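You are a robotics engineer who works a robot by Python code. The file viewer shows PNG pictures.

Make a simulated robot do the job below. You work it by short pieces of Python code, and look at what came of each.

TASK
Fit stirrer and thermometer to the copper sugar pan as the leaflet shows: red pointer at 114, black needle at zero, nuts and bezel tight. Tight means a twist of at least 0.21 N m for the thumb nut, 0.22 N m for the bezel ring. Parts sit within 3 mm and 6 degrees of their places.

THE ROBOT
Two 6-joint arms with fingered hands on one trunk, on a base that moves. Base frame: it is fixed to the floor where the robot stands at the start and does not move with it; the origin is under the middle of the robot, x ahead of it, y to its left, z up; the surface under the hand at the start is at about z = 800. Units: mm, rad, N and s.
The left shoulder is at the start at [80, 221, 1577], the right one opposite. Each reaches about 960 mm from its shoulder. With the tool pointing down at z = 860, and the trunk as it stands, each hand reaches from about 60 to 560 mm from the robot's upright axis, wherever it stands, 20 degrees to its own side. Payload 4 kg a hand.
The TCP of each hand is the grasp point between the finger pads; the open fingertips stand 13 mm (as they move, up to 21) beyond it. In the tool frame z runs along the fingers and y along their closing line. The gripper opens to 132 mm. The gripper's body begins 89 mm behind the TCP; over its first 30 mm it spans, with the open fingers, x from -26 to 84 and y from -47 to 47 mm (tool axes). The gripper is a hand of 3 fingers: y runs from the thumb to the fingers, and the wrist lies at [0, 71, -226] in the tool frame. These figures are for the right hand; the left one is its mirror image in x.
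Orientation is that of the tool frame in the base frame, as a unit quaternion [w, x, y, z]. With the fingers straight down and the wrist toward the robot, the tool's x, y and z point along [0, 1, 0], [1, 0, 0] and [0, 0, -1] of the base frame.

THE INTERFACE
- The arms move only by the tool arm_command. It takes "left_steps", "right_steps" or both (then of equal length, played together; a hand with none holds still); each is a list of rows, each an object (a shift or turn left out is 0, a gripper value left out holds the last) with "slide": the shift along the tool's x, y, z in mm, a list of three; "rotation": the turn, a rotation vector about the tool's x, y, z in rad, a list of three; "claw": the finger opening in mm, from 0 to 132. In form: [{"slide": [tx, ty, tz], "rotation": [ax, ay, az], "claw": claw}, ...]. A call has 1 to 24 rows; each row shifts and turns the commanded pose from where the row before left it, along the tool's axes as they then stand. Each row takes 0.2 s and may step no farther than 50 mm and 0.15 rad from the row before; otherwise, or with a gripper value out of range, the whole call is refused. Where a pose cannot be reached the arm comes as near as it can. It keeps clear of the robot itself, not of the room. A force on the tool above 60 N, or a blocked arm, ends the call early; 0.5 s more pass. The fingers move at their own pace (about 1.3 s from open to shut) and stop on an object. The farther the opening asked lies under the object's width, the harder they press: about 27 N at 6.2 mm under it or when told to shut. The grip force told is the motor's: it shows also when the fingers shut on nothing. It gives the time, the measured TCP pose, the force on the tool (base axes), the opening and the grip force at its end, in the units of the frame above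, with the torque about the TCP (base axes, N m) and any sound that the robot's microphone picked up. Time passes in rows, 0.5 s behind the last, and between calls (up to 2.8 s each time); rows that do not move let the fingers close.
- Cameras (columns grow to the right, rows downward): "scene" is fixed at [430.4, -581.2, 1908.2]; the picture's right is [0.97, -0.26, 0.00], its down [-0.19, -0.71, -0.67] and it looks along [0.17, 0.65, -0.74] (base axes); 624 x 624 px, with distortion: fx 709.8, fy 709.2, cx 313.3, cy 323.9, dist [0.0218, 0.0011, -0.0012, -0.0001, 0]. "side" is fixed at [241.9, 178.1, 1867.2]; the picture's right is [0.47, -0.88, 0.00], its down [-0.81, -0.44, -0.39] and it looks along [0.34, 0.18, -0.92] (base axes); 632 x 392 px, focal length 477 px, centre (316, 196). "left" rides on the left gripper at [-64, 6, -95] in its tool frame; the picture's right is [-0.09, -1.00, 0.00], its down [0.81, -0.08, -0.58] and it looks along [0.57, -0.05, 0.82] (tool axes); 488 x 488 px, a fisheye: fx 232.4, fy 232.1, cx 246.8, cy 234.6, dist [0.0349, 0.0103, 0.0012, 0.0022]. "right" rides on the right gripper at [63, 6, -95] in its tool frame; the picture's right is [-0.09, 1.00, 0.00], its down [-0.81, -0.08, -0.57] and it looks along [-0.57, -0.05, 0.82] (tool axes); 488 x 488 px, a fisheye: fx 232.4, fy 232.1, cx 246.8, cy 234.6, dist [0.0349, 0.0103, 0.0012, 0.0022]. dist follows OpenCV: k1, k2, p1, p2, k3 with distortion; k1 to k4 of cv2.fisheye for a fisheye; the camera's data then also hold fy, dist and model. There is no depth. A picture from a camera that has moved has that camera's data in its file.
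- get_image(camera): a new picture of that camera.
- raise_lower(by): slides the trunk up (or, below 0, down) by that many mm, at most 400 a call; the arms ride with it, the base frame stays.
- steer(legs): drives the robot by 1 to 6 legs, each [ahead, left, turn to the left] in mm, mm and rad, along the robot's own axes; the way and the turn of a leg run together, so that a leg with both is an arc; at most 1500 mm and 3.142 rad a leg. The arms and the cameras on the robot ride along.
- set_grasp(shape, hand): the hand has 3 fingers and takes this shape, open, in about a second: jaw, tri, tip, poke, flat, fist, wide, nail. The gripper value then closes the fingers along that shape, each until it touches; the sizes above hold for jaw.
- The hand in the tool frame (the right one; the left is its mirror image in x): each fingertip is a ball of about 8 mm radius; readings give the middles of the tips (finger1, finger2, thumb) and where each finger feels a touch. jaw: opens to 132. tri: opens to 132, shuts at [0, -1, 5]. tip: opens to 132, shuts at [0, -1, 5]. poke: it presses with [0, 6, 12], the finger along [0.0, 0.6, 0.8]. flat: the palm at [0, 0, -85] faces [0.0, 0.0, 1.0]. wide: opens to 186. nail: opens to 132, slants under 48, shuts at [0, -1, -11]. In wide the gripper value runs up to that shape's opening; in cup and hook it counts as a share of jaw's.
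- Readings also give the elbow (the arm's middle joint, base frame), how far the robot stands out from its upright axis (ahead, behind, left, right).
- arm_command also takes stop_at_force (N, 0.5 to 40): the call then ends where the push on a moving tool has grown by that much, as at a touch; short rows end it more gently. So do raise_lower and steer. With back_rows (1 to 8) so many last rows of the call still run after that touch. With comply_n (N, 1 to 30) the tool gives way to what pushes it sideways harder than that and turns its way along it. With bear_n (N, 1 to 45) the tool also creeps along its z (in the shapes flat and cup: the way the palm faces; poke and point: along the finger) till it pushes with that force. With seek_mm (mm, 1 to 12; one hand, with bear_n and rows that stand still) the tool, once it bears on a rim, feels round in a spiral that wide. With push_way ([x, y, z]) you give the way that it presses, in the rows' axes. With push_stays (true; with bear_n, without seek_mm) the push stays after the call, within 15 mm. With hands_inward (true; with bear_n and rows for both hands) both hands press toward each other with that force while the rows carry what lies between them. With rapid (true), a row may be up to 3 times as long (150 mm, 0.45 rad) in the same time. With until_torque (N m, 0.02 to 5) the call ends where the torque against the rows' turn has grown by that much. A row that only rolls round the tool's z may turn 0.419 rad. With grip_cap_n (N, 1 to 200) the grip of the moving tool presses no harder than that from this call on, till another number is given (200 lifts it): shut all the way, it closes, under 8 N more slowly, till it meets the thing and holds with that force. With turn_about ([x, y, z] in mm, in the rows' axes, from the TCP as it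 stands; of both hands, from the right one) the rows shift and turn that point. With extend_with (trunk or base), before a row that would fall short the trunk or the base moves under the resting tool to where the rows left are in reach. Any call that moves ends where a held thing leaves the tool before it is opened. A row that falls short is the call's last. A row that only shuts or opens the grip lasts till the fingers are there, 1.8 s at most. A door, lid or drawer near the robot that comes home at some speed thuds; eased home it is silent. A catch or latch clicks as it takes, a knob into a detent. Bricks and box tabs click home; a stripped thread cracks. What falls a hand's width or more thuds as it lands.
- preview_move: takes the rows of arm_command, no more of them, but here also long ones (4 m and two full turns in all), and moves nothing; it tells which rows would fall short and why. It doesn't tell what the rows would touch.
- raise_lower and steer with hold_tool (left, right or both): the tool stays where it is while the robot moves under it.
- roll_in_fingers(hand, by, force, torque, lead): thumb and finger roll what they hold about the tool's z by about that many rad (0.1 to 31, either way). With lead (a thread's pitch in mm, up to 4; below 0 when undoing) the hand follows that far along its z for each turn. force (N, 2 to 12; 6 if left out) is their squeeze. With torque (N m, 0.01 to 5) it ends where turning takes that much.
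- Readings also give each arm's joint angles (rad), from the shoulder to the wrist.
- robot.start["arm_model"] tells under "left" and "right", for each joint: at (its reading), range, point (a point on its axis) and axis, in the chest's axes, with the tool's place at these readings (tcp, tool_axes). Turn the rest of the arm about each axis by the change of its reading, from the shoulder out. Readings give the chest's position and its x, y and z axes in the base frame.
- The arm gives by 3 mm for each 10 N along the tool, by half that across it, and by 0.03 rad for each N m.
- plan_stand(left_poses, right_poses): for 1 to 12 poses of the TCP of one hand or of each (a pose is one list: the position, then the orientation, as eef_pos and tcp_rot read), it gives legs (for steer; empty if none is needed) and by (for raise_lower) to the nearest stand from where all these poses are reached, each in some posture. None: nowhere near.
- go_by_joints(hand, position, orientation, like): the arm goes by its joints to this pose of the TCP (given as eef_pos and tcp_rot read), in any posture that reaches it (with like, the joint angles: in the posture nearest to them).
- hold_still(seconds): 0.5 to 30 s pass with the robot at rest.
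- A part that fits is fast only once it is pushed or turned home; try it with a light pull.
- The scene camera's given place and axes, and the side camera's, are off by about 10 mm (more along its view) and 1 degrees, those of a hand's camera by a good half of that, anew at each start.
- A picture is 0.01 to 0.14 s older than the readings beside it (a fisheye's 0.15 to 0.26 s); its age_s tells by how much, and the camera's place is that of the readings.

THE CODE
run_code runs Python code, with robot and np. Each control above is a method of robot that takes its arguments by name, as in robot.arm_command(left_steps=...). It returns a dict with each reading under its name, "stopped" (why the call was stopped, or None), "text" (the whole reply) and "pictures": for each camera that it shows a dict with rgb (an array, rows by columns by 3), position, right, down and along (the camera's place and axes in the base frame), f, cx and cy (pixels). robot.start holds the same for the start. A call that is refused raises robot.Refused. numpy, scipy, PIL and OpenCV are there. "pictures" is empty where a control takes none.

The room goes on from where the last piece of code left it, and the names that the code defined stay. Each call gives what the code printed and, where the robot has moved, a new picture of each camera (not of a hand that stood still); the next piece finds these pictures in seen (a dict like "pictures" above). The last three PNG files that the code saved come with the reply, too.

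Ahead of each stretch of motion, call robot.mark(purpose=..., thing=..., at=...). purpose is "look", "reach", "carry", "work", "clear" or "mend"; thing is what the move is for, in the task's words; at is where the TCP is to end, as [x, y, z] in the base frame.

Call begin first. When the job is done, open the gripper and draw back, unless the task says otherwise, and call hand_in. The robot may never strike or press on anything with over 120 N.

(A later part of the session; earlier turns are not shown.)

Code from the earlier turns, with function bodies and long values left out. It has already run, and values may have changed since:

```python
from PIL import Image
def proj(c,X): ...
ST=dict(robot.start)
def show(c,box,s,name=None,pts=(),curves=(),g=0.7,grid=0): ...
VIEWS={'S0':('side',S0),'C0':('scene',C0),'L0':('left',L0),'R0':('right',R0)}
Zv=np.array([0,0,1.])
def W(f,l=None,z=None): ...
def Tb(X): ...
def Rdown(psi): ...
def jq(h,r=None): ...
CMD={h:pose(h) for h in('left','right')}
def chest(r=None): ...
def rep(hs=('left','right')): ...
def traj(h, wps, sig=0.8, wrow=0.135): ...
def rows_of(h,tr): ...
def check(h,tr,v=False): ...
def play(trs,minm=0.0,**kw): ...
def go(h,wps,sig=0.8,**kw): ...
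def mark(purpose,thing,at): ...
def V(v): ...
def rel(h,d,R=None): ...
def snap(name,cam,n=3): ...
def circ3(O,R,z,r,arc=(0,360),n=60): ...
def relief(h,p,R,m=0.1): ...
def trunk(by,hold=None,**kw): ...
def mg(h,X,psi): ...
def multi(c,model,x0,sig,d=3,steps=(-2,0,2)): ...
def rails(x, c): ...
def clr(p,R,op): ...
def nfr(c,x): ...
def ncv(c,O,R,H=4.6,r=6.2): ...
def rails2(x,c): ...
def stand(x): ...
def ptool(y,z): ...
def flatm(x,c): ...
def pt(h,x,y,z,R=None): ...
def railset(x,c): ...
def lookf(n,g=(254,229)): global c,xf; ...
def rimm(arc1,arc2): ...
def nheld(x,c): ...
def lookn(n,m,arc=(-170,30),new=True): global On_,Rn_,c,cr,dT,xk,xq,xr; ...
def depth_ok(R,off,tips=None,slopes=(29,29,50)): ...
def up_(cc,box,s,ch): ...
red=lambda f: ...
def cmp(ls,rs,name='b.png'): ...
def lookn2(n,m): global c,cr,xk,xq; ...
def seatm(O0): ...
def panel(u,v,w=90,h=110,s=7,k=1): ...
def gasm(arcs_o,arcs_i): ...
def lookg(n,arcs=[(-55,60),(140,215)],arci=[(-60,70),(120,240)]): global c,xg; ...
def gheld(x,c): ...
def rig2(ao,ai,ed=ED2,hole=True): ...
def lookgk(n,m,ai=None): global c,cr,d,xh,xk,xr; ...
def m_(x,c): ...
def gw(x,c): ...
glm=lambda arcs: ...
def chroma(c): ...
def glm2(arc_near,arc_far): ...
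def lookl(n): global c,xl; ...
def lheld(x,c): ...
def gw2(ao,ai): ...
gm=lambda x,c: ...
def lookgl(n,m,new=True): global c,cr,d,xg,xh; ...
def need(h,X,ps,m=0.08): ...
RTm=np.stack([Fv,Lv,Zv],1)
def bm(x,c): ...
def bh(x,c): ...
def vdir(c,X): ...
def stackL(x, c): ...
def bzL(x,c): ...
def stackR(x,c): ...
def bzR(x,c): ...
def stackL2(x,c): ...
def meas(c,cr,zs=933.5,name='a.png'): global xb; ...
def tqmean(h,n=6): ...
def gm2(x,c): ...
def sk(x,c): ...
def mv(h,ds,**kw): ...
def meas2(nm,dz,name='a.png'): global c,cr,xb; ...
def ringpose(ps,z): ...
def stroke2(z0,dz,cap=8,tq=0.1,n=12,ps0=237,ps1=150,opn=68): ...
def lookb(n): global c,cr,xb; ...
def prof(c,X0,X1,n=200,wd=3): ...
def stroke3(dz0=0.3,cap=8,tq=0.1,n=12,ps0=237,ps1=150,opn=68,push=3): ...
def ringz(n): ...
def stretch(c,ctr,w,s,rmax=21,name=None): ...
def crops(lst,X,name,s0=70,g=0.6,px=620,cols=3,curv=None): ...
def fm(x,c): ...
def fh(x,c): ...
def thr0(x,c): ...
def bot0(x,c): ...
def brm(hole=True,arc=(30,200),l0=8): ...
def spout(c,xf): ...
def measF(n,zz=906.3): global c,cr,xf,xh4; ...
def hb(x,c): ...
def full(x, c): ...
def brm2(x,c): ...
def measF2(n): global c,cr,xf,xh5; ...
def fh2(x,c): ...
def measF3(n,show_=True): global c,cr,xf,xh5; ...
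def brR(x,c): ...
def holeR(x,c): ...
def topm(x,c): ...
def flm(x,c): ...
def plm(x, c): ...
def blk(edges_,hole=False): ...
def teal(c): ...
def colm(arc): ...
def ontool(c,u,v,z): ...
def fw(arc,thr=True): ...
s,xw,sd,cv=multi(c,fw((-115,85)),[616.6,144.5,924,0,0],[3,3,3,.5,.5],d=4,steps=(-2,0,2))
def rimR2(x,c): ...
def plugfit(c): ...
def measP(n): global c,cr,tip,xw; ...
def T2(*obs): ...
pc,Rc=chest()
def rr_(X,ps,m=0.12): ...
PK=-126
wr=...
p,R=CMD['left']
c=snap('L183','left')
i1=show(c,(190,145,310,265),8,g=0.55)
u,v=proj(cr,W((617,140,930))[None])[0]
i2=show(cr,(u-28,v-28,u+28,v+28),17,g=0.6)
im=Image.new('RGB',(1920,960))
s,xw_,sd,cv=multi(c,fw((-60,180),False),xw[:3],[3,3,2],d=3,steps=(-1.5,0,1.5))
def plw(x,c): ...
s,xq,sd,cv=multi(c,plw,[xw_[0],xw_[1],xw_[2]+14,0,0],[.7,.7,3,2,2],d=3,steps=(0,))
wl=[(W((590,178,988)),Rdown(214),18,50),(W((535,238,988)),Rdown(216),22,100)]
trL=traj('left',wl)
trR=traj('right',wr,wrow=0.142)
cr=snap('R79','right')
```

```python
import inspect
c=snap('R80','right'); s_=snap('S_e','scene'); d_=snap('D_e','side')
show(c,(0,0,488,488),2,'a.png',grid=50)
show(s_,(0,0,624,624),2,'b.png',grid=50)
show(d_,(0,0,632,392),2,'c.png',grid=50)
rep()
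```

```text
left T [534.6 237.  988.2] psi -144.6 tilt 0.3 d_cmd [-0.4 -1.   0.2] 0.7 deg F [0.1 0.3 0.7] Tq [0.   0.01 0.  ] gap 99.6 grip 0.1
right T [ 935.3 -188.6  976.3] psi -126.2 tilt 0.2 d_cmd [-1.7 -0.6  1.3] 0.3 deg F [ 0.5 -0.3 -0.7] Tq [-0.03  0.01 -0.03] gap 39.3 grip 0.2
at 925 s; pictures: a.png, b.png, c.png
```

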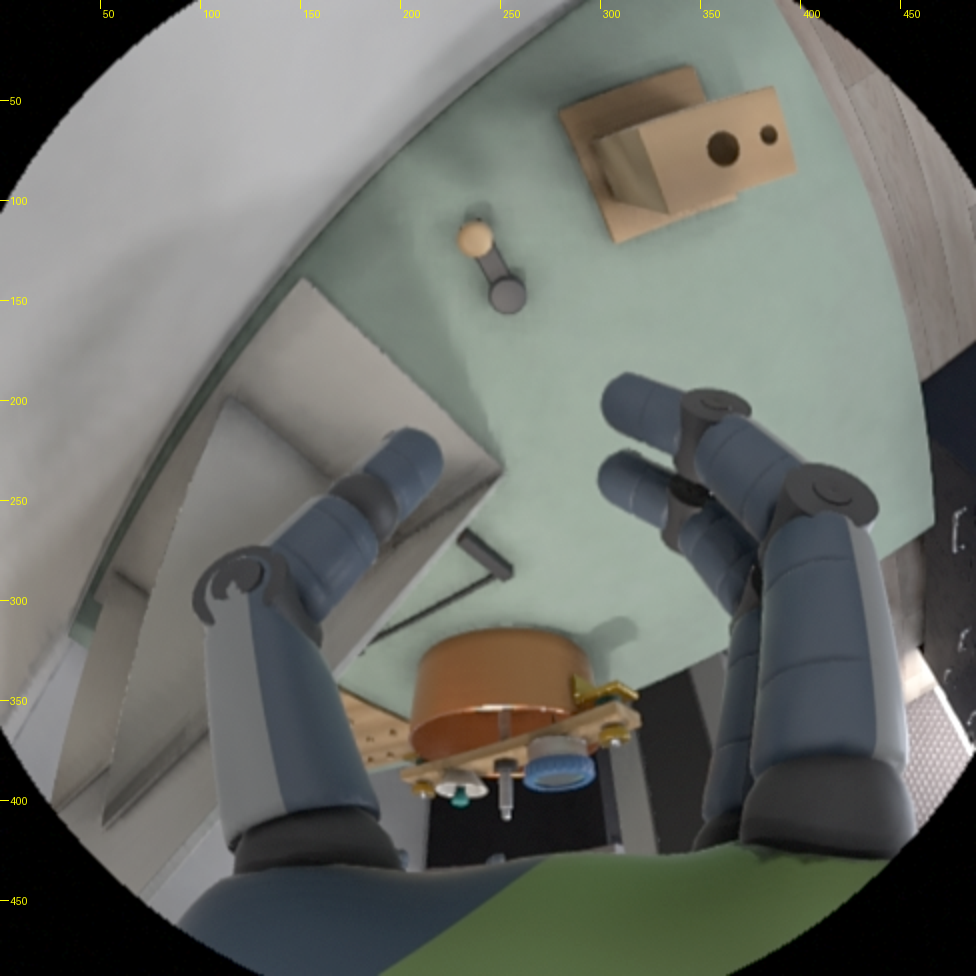

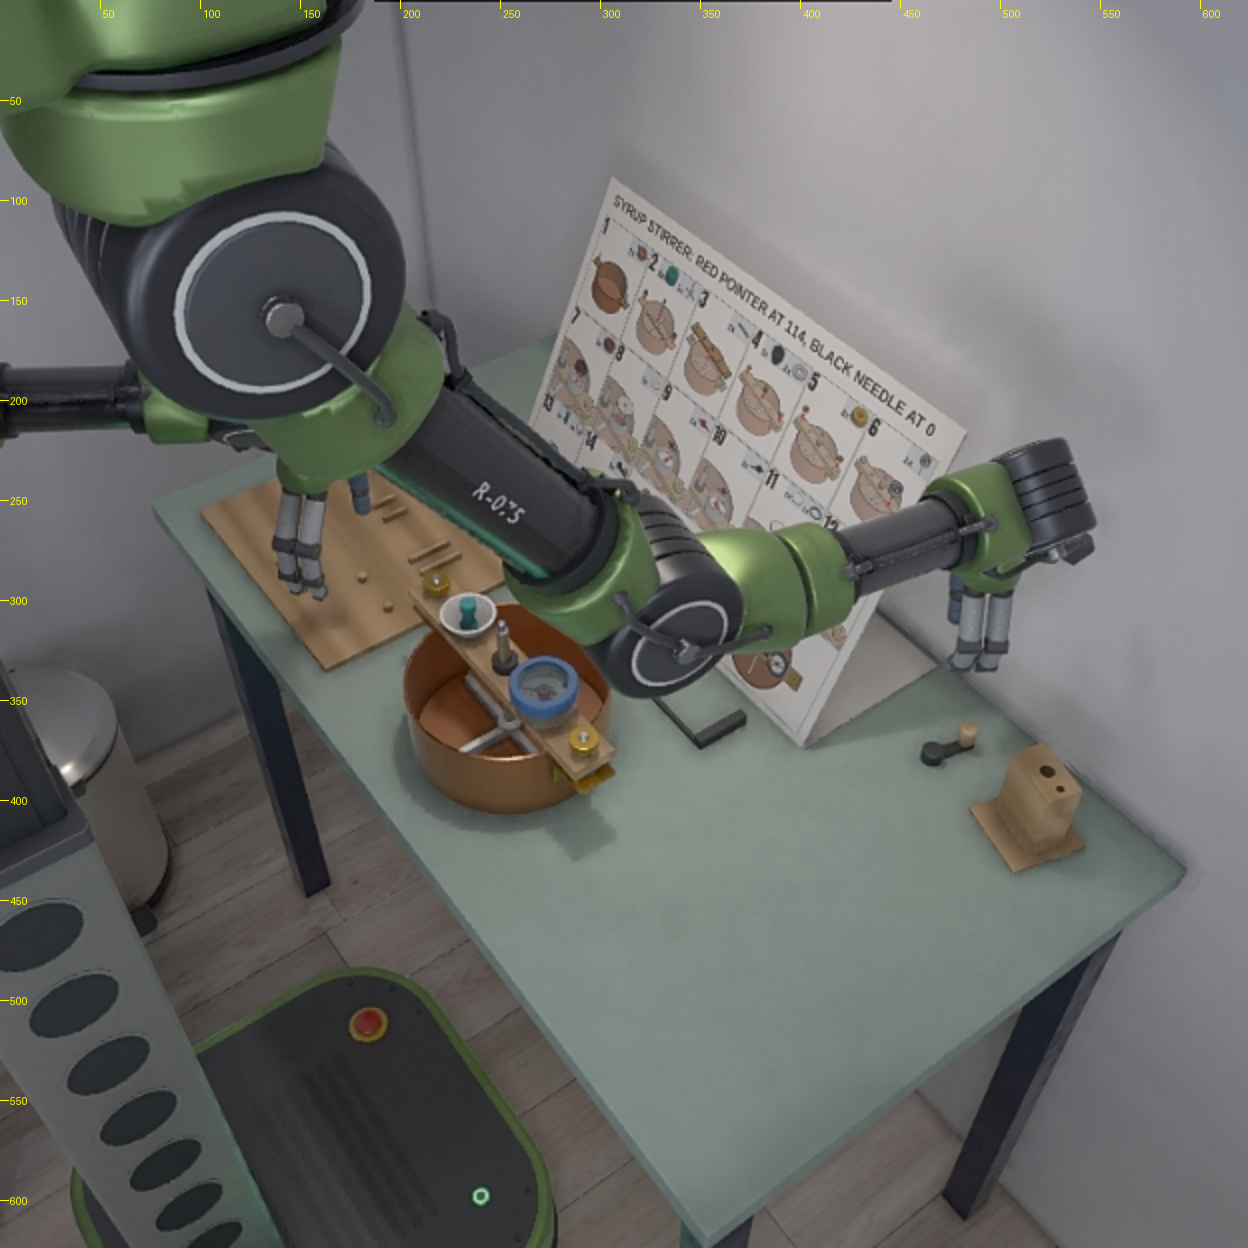

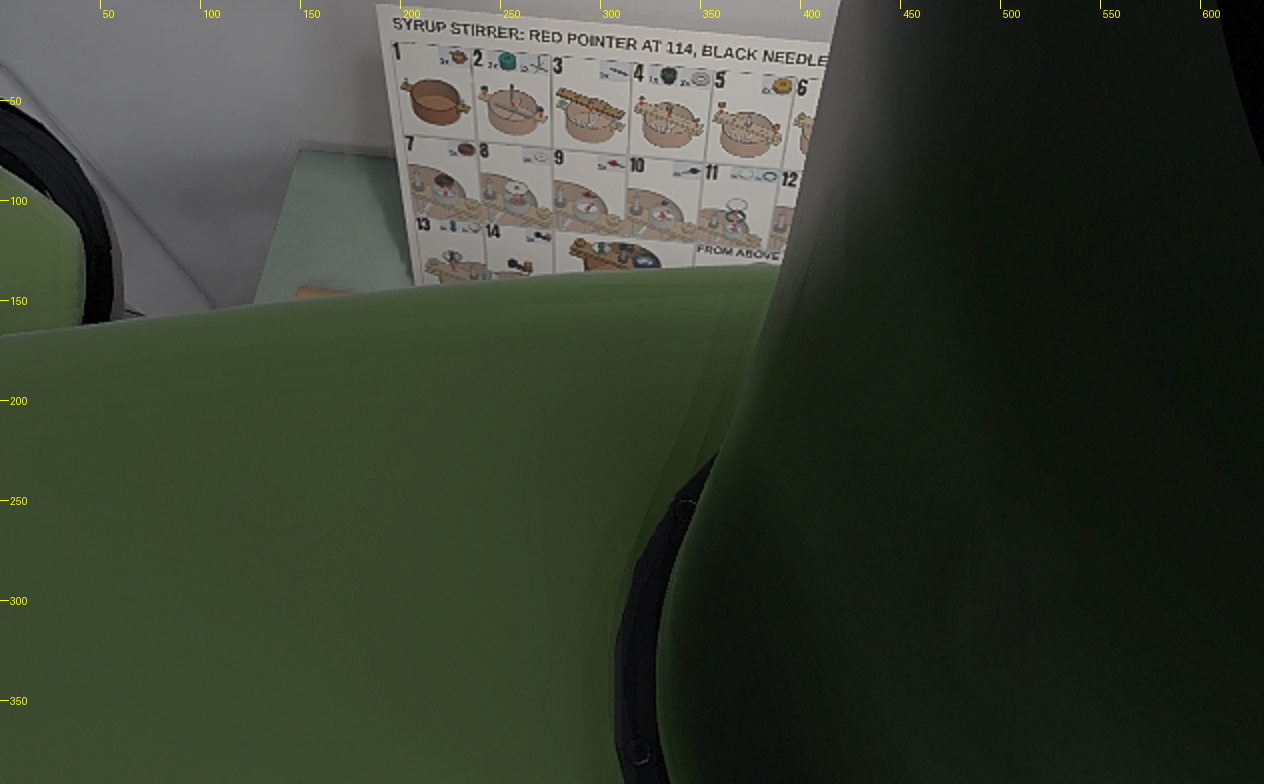

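```python
print([k for k in ST.keys()])
for h in ('left','right'):
    print(h,'elbow',Tb(ST[h+'_elbow']) if h+'_elbow' in ST else None, 'q',jq(h))
    p,R=CMD[h]; print(' wrist',Tb(p+R@np.array([0,71,-226.])))
print(Tb(ST['chest position']))
```

```text
['stopped', 'text', 'clock', 'left_eef_pos', 'left_tcp_rot', 'left_wrist_force', 'left_wrist_torque', 'left_finger_gap', 'left_grip_force', 'left_shape', 'left_fingertips', 'left_joint angles', 'left_elbow', 'right_eef_pos', 'right_tcp_rot', 'right_wrist_force', 'right_wrist_torque', 'right_finger_gap', 'right_grip_force', 'right_shape', 'right_fingertips', 'right_joint angles', 'right_elbow', 'trunk travel left (down, up)', 'robot x, y, heading', 'stands out', 'chest position', 'chest axes', 'pictures', 'arm_model', "left joints allow a turn about the tool's z of", "right joints allow a turn about the tool's z of", 'left_mean force', 'right_mean force', 'left_touch', 'stopped in row 7 (left hand)', 'stopped in row 3 (left hand)', 'right_touch', 'stopped in row 4 (right hand)', 'stopped in row 6 (right hand)', 'stopped in row 5 (right hand)', 'stopped in row 5 (left hand)', 'the left tool went since the first touch', 'fingers rolled', 'strokes', 'stopped in row 11 (left hand)', 'stopped in row 11 (right hand)', 'stopped in row 4 (left hand)', 'stopped in row 6 (left hand)', 'stopped in row 8 (left hand)', 'stopped in row 12 (left hand)']
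left elbow [ 178.74  361.79 1267.2 ] q [-0.5  -0.68  2.2  -0.65 -1.25 -1.89]
 wrist [ 477.56  196.27 1214.  ]
right elbow [ 557.85 -205.22 1267.1 ] q [ 0.12  0.47  1.02  0.65 -1.19  1.92]
 wrist [ 895.27 -245.44 1201.  ]
[ 277.98   42.03 1584.8 ]
at 925 s; pictures: none, as the robot has not moved
```

```python
mark('reach','crank',W([937,-188,812]))
trunk(-110)
c=snap('R81','right')
show(c,(150,80,400,330),4,'a.png',grid=20)
cl=snap('L184','left'); show(cl,(0,0,488,488),2,'b.png',grid=50)
```

```text
trunk -110.20000000000005 1474.6
left T [533.8 237.2 879.3] psi -144.6 tilt 0.3 d_cmd [-1.2 -0.8  1.5] 0.7 deg F [-1.3  0.1  0.4] Tq [-0.01 -0.01 -0.03] gap 99.6 grip 0.1
right T [ 936.1 -189.6  867.6] psi -126.1 tilt 0.1 d_cmd [-0.9 -1.6  2.8] 0.2 deg F [-0.2 -0.   0.5] Tq [0.01 0.01 0.01] gap 39.3 grip 0.1
at 927 s; pictures: scene, right, left, side, a.png, b.png
```

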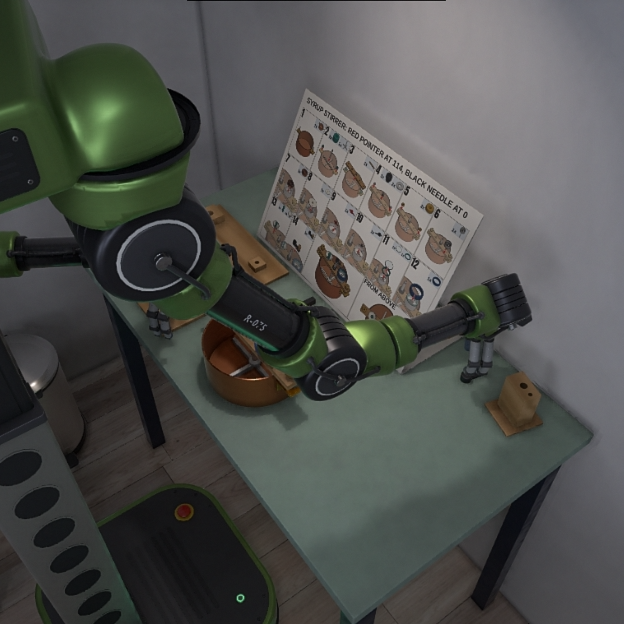

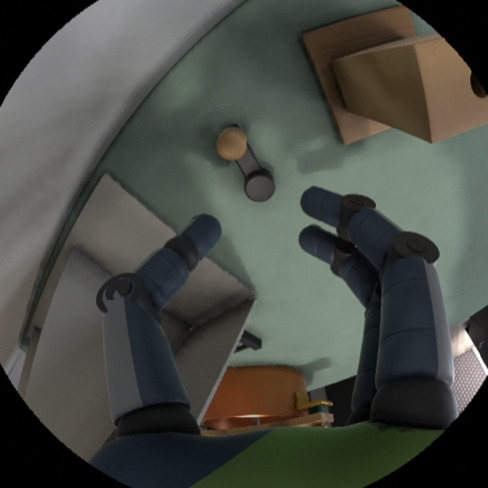

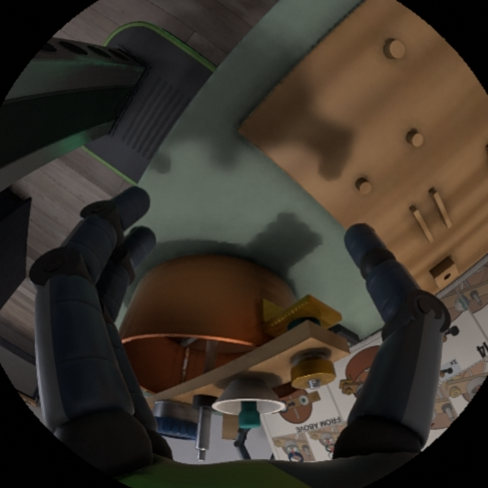

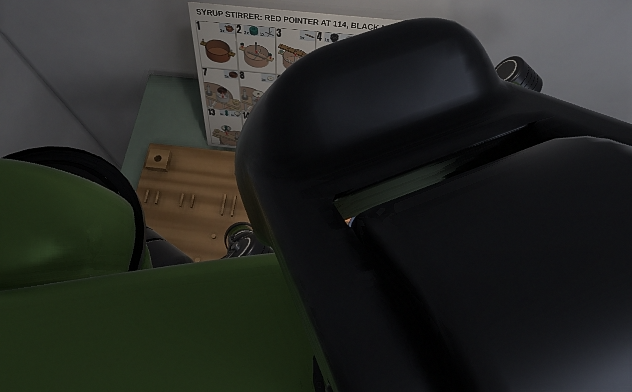

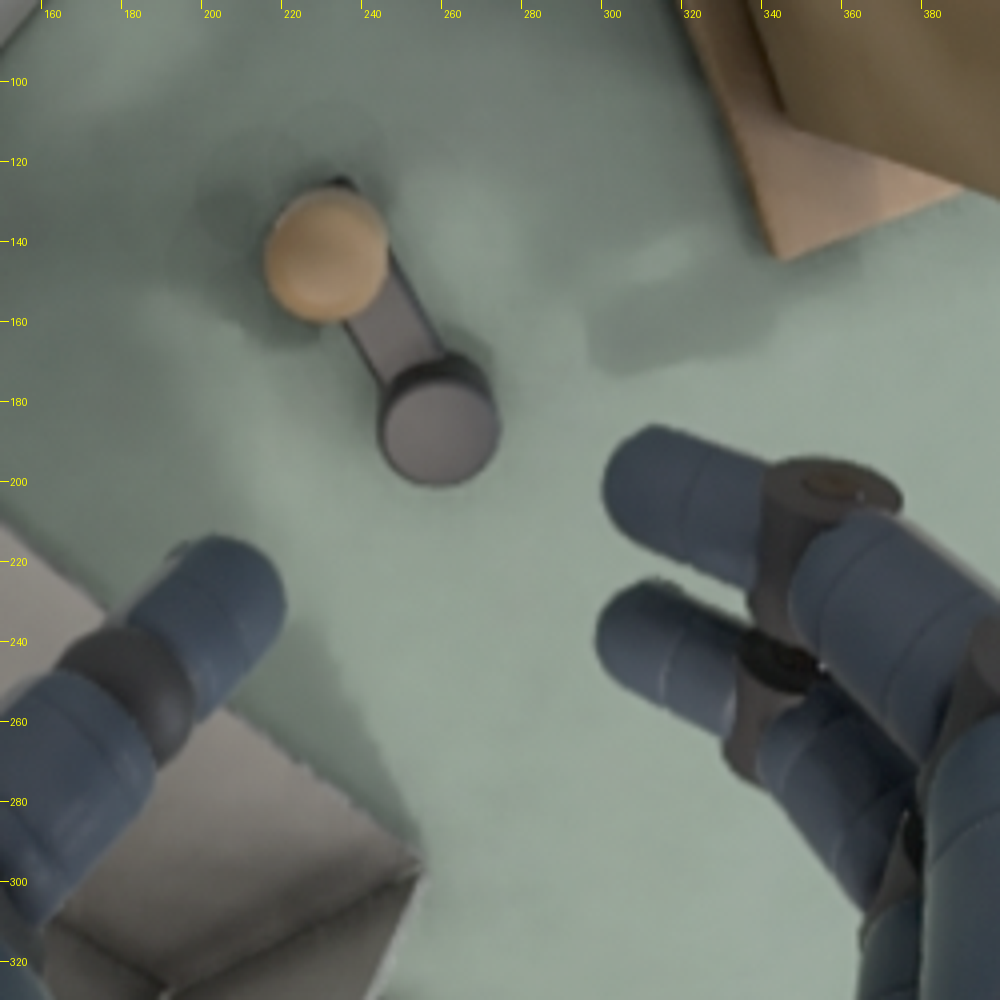

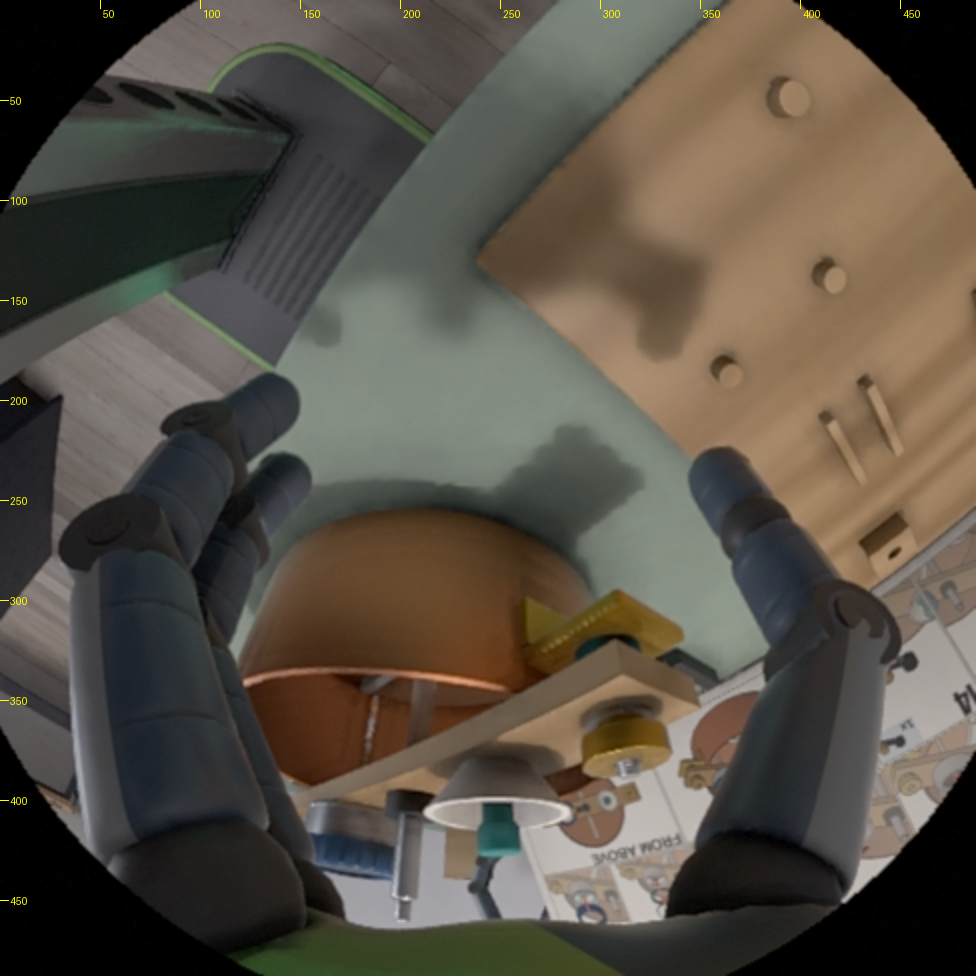

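```python
c=snap('R81','right',8)
im1=show(c,(205,112,290,210),10,None,grid=10,g=0.55)
c0=V('R80'); im2=show(c0,(220,100,275,165),15,None,grid=10,g=0.55)
im=Image.new('RGB',(im1.width+im2.width,max(im1.height,im2.height))); im.paste(im1,(0,0)); im.paste(im2,(im1.width,0)); im.save('a.png')
print(list(VIEWS.keys())[-60:])
```

```text
['R_155', 'L156', 'L157', 'R73', 'L158', 'L159', 'L160', 'S_b', 'L161', 'R74', 'L162', 'R_162', 'L163', 'R_163', 'L164', 'R_164', 'L165', 'R_165', 'L166', 'R_166', 'L167', 'R_167', 'L168', 'R_168', 'L169', 'R_169', 'L170', 'R_170', 'L171', 'R_171', 'L172', 'R_172', 'L173', 'L174', 'L175', 'L176', 'S_c', 'R75', 'L177', 'R76', 'L178', 'R_178', 'L179', 'R_179', 'L180', 'R_180', 'L181', 'R_181', 'L182', 'R_182', 'S_d', 'R77', 'L183', 'R78', 'R79', 'R80', 'S_e', 'D_e', 'R81', 'L184']
at 927 s; pictures: a.png
```

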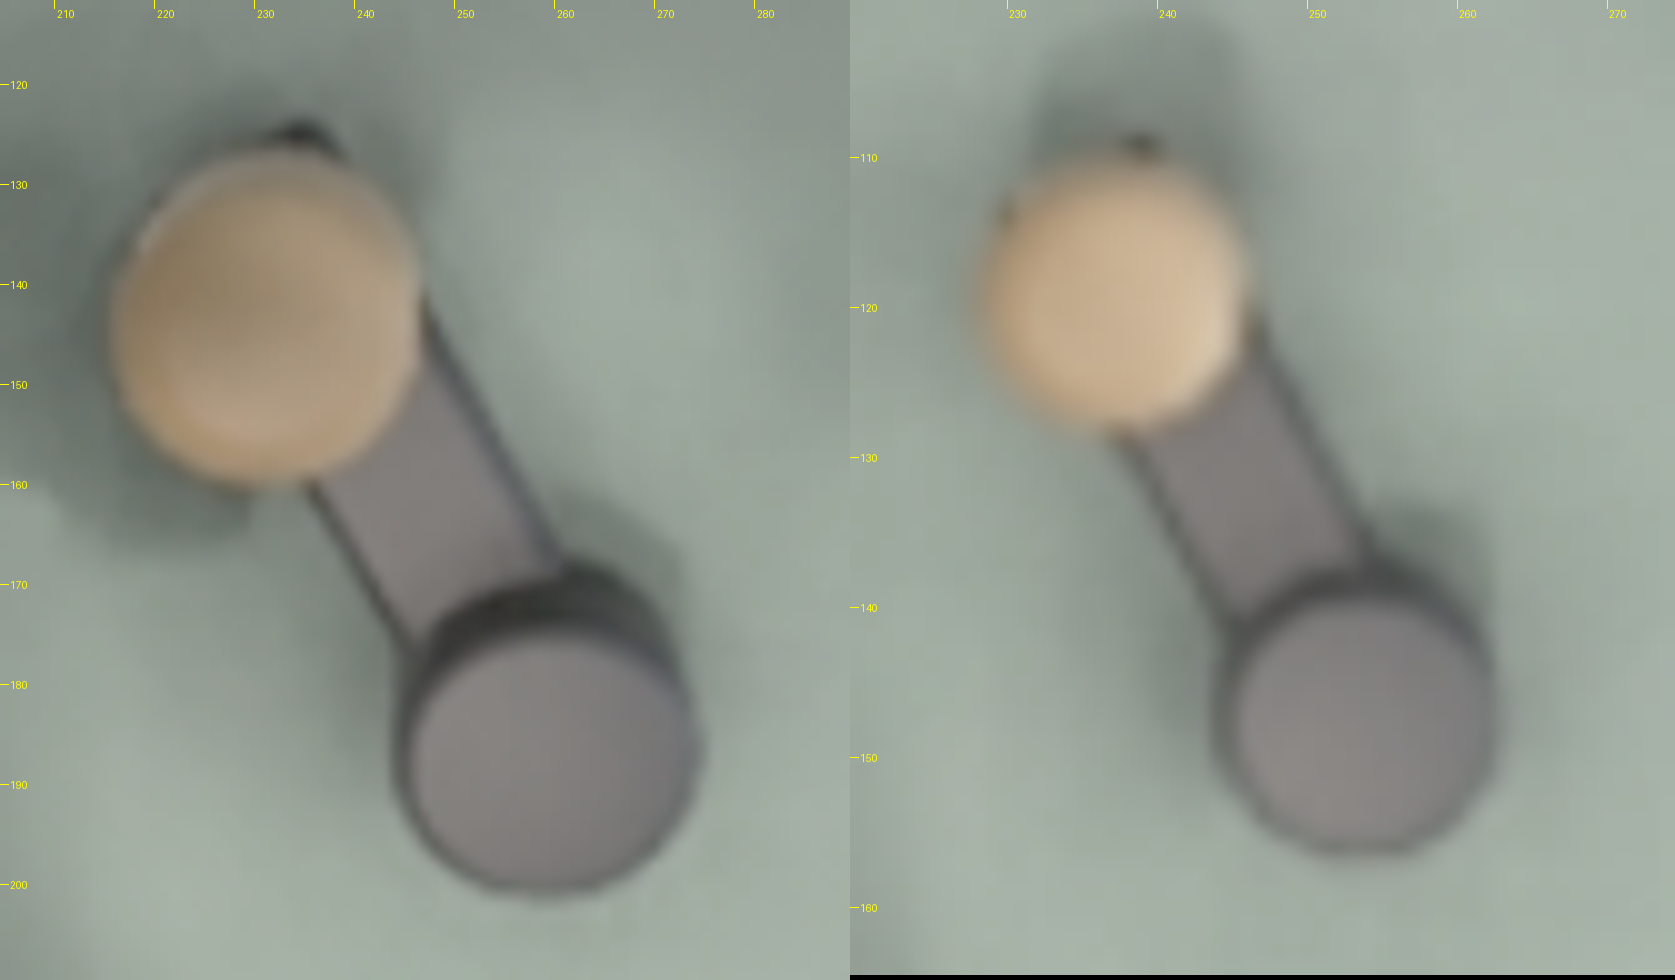

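```python
X=[955,-192,808]
ok=[]
for n,(cam,c_) in VIEWS.items():
    try:
        c_=V(n); d=W(X)-c_['position']; 
        ang=np.degrees(np.arccos(d@c_['along']/np.linalg.norm(d)))
        u,v=proj(c_,W(X)[None])[0]; H,Wd=c_['rgb'].shape[:2]
        if ang<62 and 10<u<Wd-10 and 10<v<H-10 and cam in('left','right') and np.linalg.norm(d)<520:
            dt=Tb(d); ok.append(n); print(n,'dist %.0f ang %.0f elev %.0f az %.0f'%(np.linalg.norm(d),ang,np.degrees(np.arcsin(-dt[2]/np.linalg.norm(d))),np.degrees(np.arctan2(dt[1],dt[0]))))
    except Exception as e: pass
```

```text
R2 dist 491 ang 26 elev 37 az 21
R3 dist 452 ang 27 elev 37 az 20
L8 dist 470 ang 41 elev 31 az -30
L9 dist 454 ang 44 elev 26 az -30
L9b dist 453 ang 44 elev 26 az -31
R4 dist 451 ang 27 elev 37 az 20
R5 dist 419 ang 32 elev 31 az 19
R6 dist 419 ang 32 elev 31 az 19
R7 dist 515 ang 47 elev 27 az -31
R8 dist 507 ang 48 elev 26 az -32
R9 dist 507 ang 48 elev 26 az -32
R10 dist 432 ang 29 elev 34 az -59
R11 dist 384 ang 43 elev 20 az -63
R12 dist 377 ang 45 elev 18 az -63
R13 dist 411 ang 35 elev 29 az -63
R18 dist 306 ang 11 elev 56 az 72
L30 dist 467 ang 36 elev 28 az -27
L31 dist 461 ang 39 elev 24 az -28
L32 dist 461 ang 39 elev 24 az -28
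L48 dist 481 ang 29 elev 30 az -26
L49 dist 473 ang 32 elev 26 az -26
R19 dist 288 ang 11 elev 53 az 72
R20 dist 267 ang 15 elev 50 az 76
R21 dist 356 ang 14 elev 61 az 76
R22 dist 499 ang 58 elev 40 az -22
R29 dist 411 ang 51 elev 42 az 4
R30 dist 411 ang 51 elev 42 az 4
R31 dist 411 ang 51 elev 42 az 4
R32 dist 411 ang 51 elev 42 az 4
R33 dist 411 ang 51 elev 42 az 4
R34 dist 411 ang 51 elev 42 az 4
R35 dist 411 ang 51 elev 42 az 4
R36 dist 411 ang 51 elev 42 az 4
R37 dist 411 ang 51 elev 42 az 4
R38 dist 411 ang 51 elev 42 az 4
R39 dist 411 ang 51 elev 42 az 4
R40 dist 411 ang 51 elev 42 az 4
R41 dist 411 ang 51 elev 42 az 4
R42 dist 430 ang 49 elev 44 az 4
R43 dist 430 ang 49 elev 44 az 4
R44 dist 430 ang 49 elev 44 az 4
R45 dist 430 ang 49 elev 44 az 4
R46 dist 430 ang 49 elev 44 az 4
R47 dist 430 ang 49 elev 44 az 4
R48 dist 430 ang 49 elev 44 az 4
R49 dist 430 ang 49 elev 44 az 4
R50 dist 430 ang 49 elev 44 az 4
R51 dist 430 ang 49 elev 44 az 4
R52 dist 430 ang 49 elev 44 az 4
R53 dist 430 ang 49 elev 44 az 4
R54 dist 430 ang 49 elev 44 az 4
R55 dist 430 ang 49 elev 44 az 4
R56 dist 430 ang 49 elev 44 az 4
R57 dist 430 ang 49 elev 44 az 4
R58 dist 430 ang 49 elev 44 az 4
R59 dist 430 ang 49 elev 44 az 4
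R60 dist 430 ang 49 elev 44 az 4
R61 dist 430 ang 49 elev 44 az 4
R62 dist 430 ang 49 elev 44 az 4
R63 dist 430 ang 49 elev 44 az 4
R64 dist 430 ang 49 elev 44 az 4
R65 dist 430 ang 49 elev 44 az 4
R66 dist 430 ang 49 elev 44 az 4
R67 dist 430 ang 49 elev 44 az 4
R68 dist 430 ang 49 elev 44 az 4
R_a dist 430 ang 49 elev 44 az 4
L143 dist 519 ang 27 elev 28 az -31
R69 dist 430 ang 49 elev 44 az 4
L144 dist 514 ang 28 elev 27 az -31
R70 dist 430 ang 49 elev 44 az 4
L145 dist 514 ang 28 elev 27 az -31
R71 dist 430 ang 49 elev 44 az 4
L146 dist 515 ang 28 elev 27 az -31
R_146 dist 430 ang 49 elev 44 az 4
L147 dist 512 ang 29 elev 27 az -31
R_147 dist 430 ang 49 elev 44 az 4
L148 dist 511 ang 29 elev 26 az -31
R_148 dist 430 ang 49 elev 44 az 4
R72 dist 430 ang 49 elev 44 az 4
R_149 dist 430 ang 49 elev 44 az 4
R_150 dist 430 ang 49 elev 44 az 4
R_151 dist 430 ang 49 elev 44 az 4
R_152 dist 430 ang 49 elev 44 az 4
R_153 dist 430 ang 49 elev 44 az 4
L154 dist 480 ang 49 elev 27 az -39
R_154 dist 430 ang 49 elev 44 az 4
R_155 dist 430 ang 49 elev 44 az 4
R73 dist 430 ang 49 elev 44 az 4
R74 dist 430 ang 49 elev 44 az 4
R_162 dist 430 ang 49 elev 44 az 4
R_163 dist 430 ang 49 elev 44 az 4
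R_164 dist 430 ang 49 elev 44 az 4
R_165 dist 430 ang 49 elev 44 az 4
R_166 dist 430 ang 49 elev 44 az 4
R_167 dist 430 ang 49 elev 44 az 4
R_168 dist 430 ang 49 elev 44 az 4
R_169 dist 430 ang 49 elev 44 az 4
R_170 dist 430 ang 49 elev 44 az 4
R_171 dist 430 ang 49 elev 44 az 4
R_172 dist 430 ang 49 elev 44 az 4
R75 dist 430 ang 49 elev 44 az 4
R76 dist 430 ang 49 elev 44 az 4
R_178 dist 430 ang 49 elev 44 az 4
R_179 dist 430 ang 49 elev 44 az 4
R_180 dist 430 ang 49 elev 44 az 4
R_181 dist 430 ang 49 elev 44 az 4
R_182 dist 430 ang 49 elev 44 az 4
R77 dist 430 ang 49 elev 44 az 4
R78 dist 430 ang 49 elev 44 az 4
R79 dist 268 ang 25 elev 79 az 136
R80 dist 268 ang 25 elev 79 az 136
R81 dist 161 ang 18 elev 72 az 136
at 927 s; pictures: none, as the robot has not moved
```

```python
crops(['R11','R12','R20','R19','R5','R81'],[955,-192,808],'a.png',s0=55,px=620)
for n in ['R11','R12','R20','R19','R5','R81']:
    print(n,proj(V(n),W([955,-192,808])[None]))
```

```text
R11 [[381.99 348.7 ]]
R12 [[385.17 360.37]]
R20 [[306.63 245.66]]
R19 [[292.72 234.76]]
R5 [[138.88 309.7 ]]
R81 [[243.78 162.98]]
at 927 s; pictures: a.png
```

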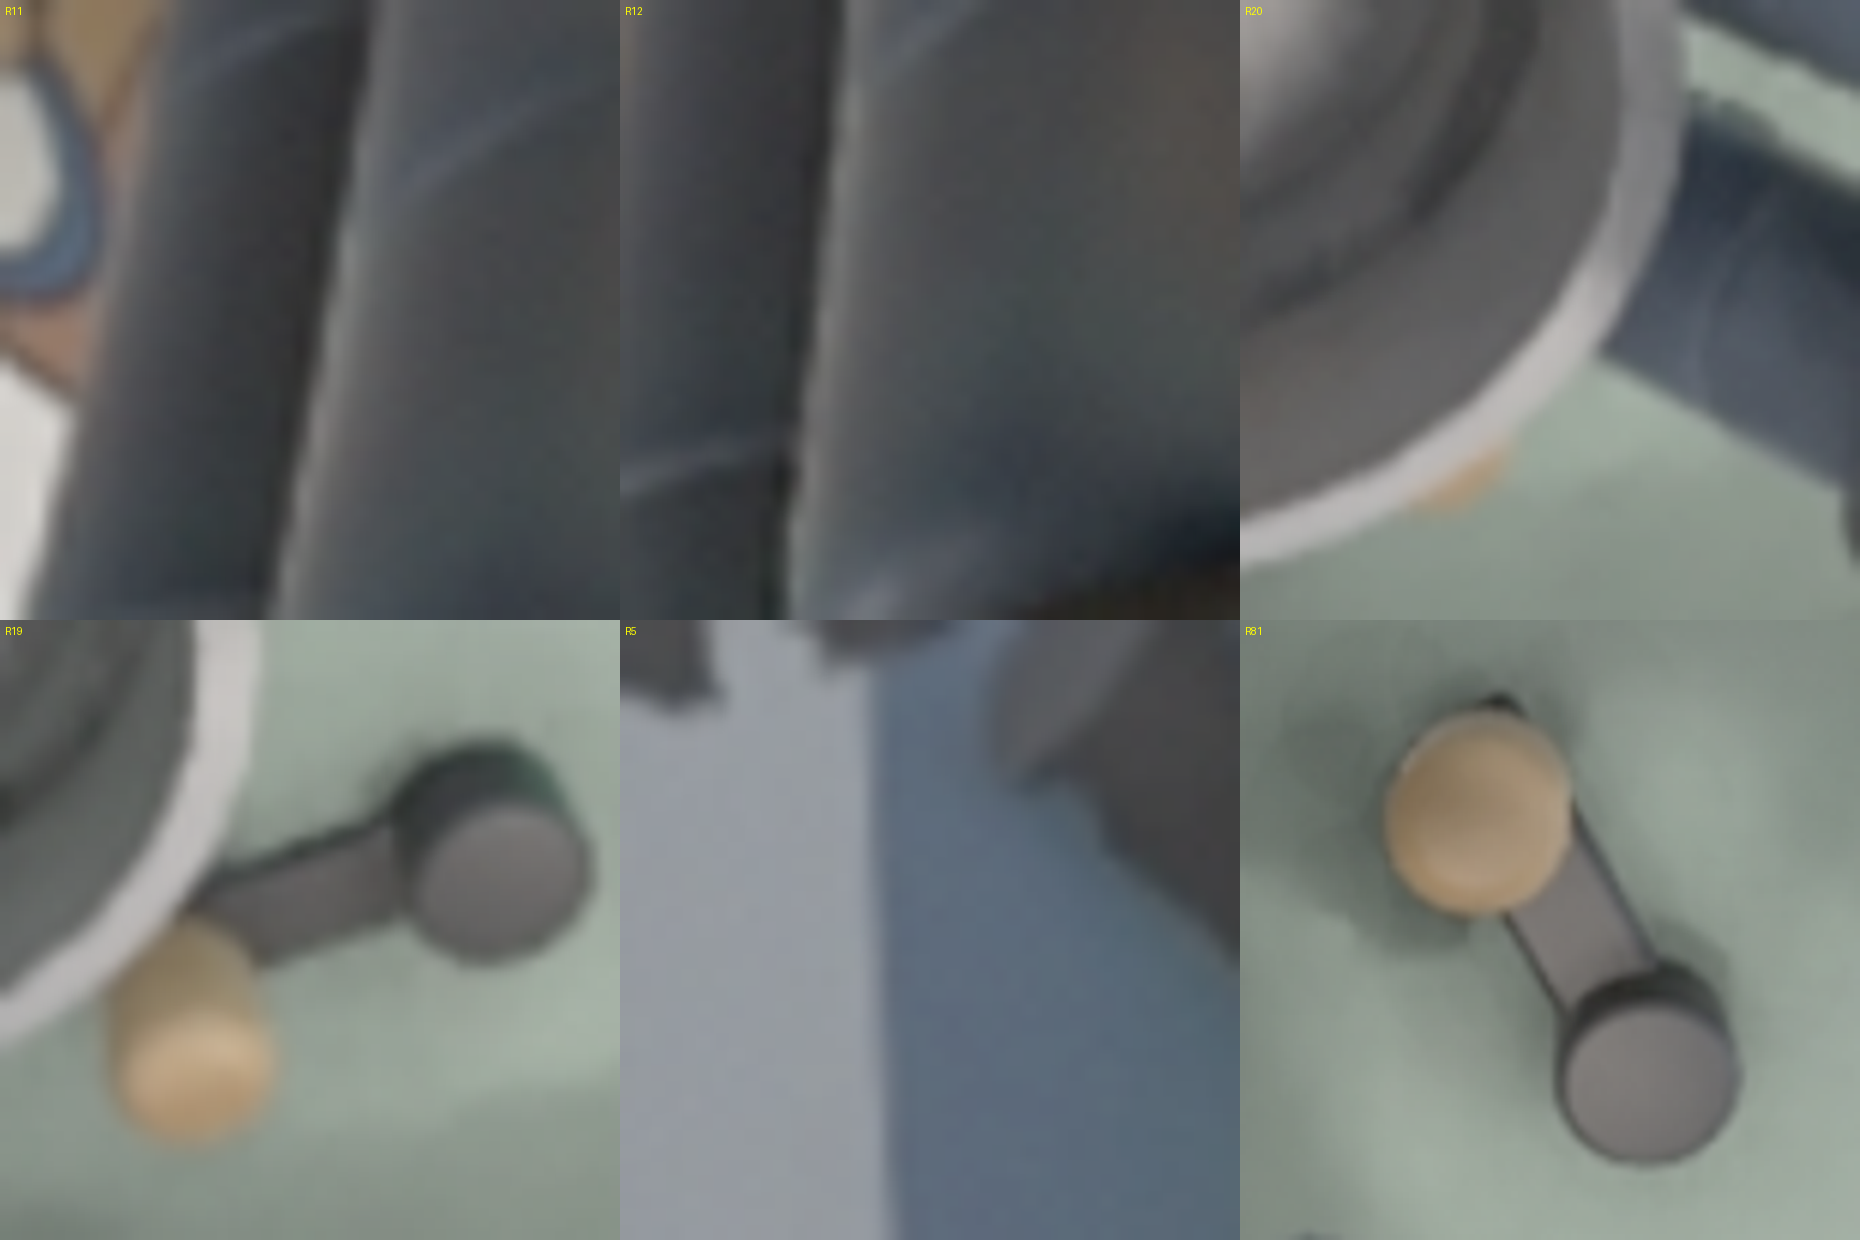

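```python
crops(['R18','R19','R21','R2','R3','R10','R13','R42','R29'],[955,-192,808],'a.png',s0=55,px=620)
c_=V('S_e'); show(c_,(452,355,496,390),20,'b.png',grid=5)
```

```text
at 927 s; pictures: a.png, b.png
```

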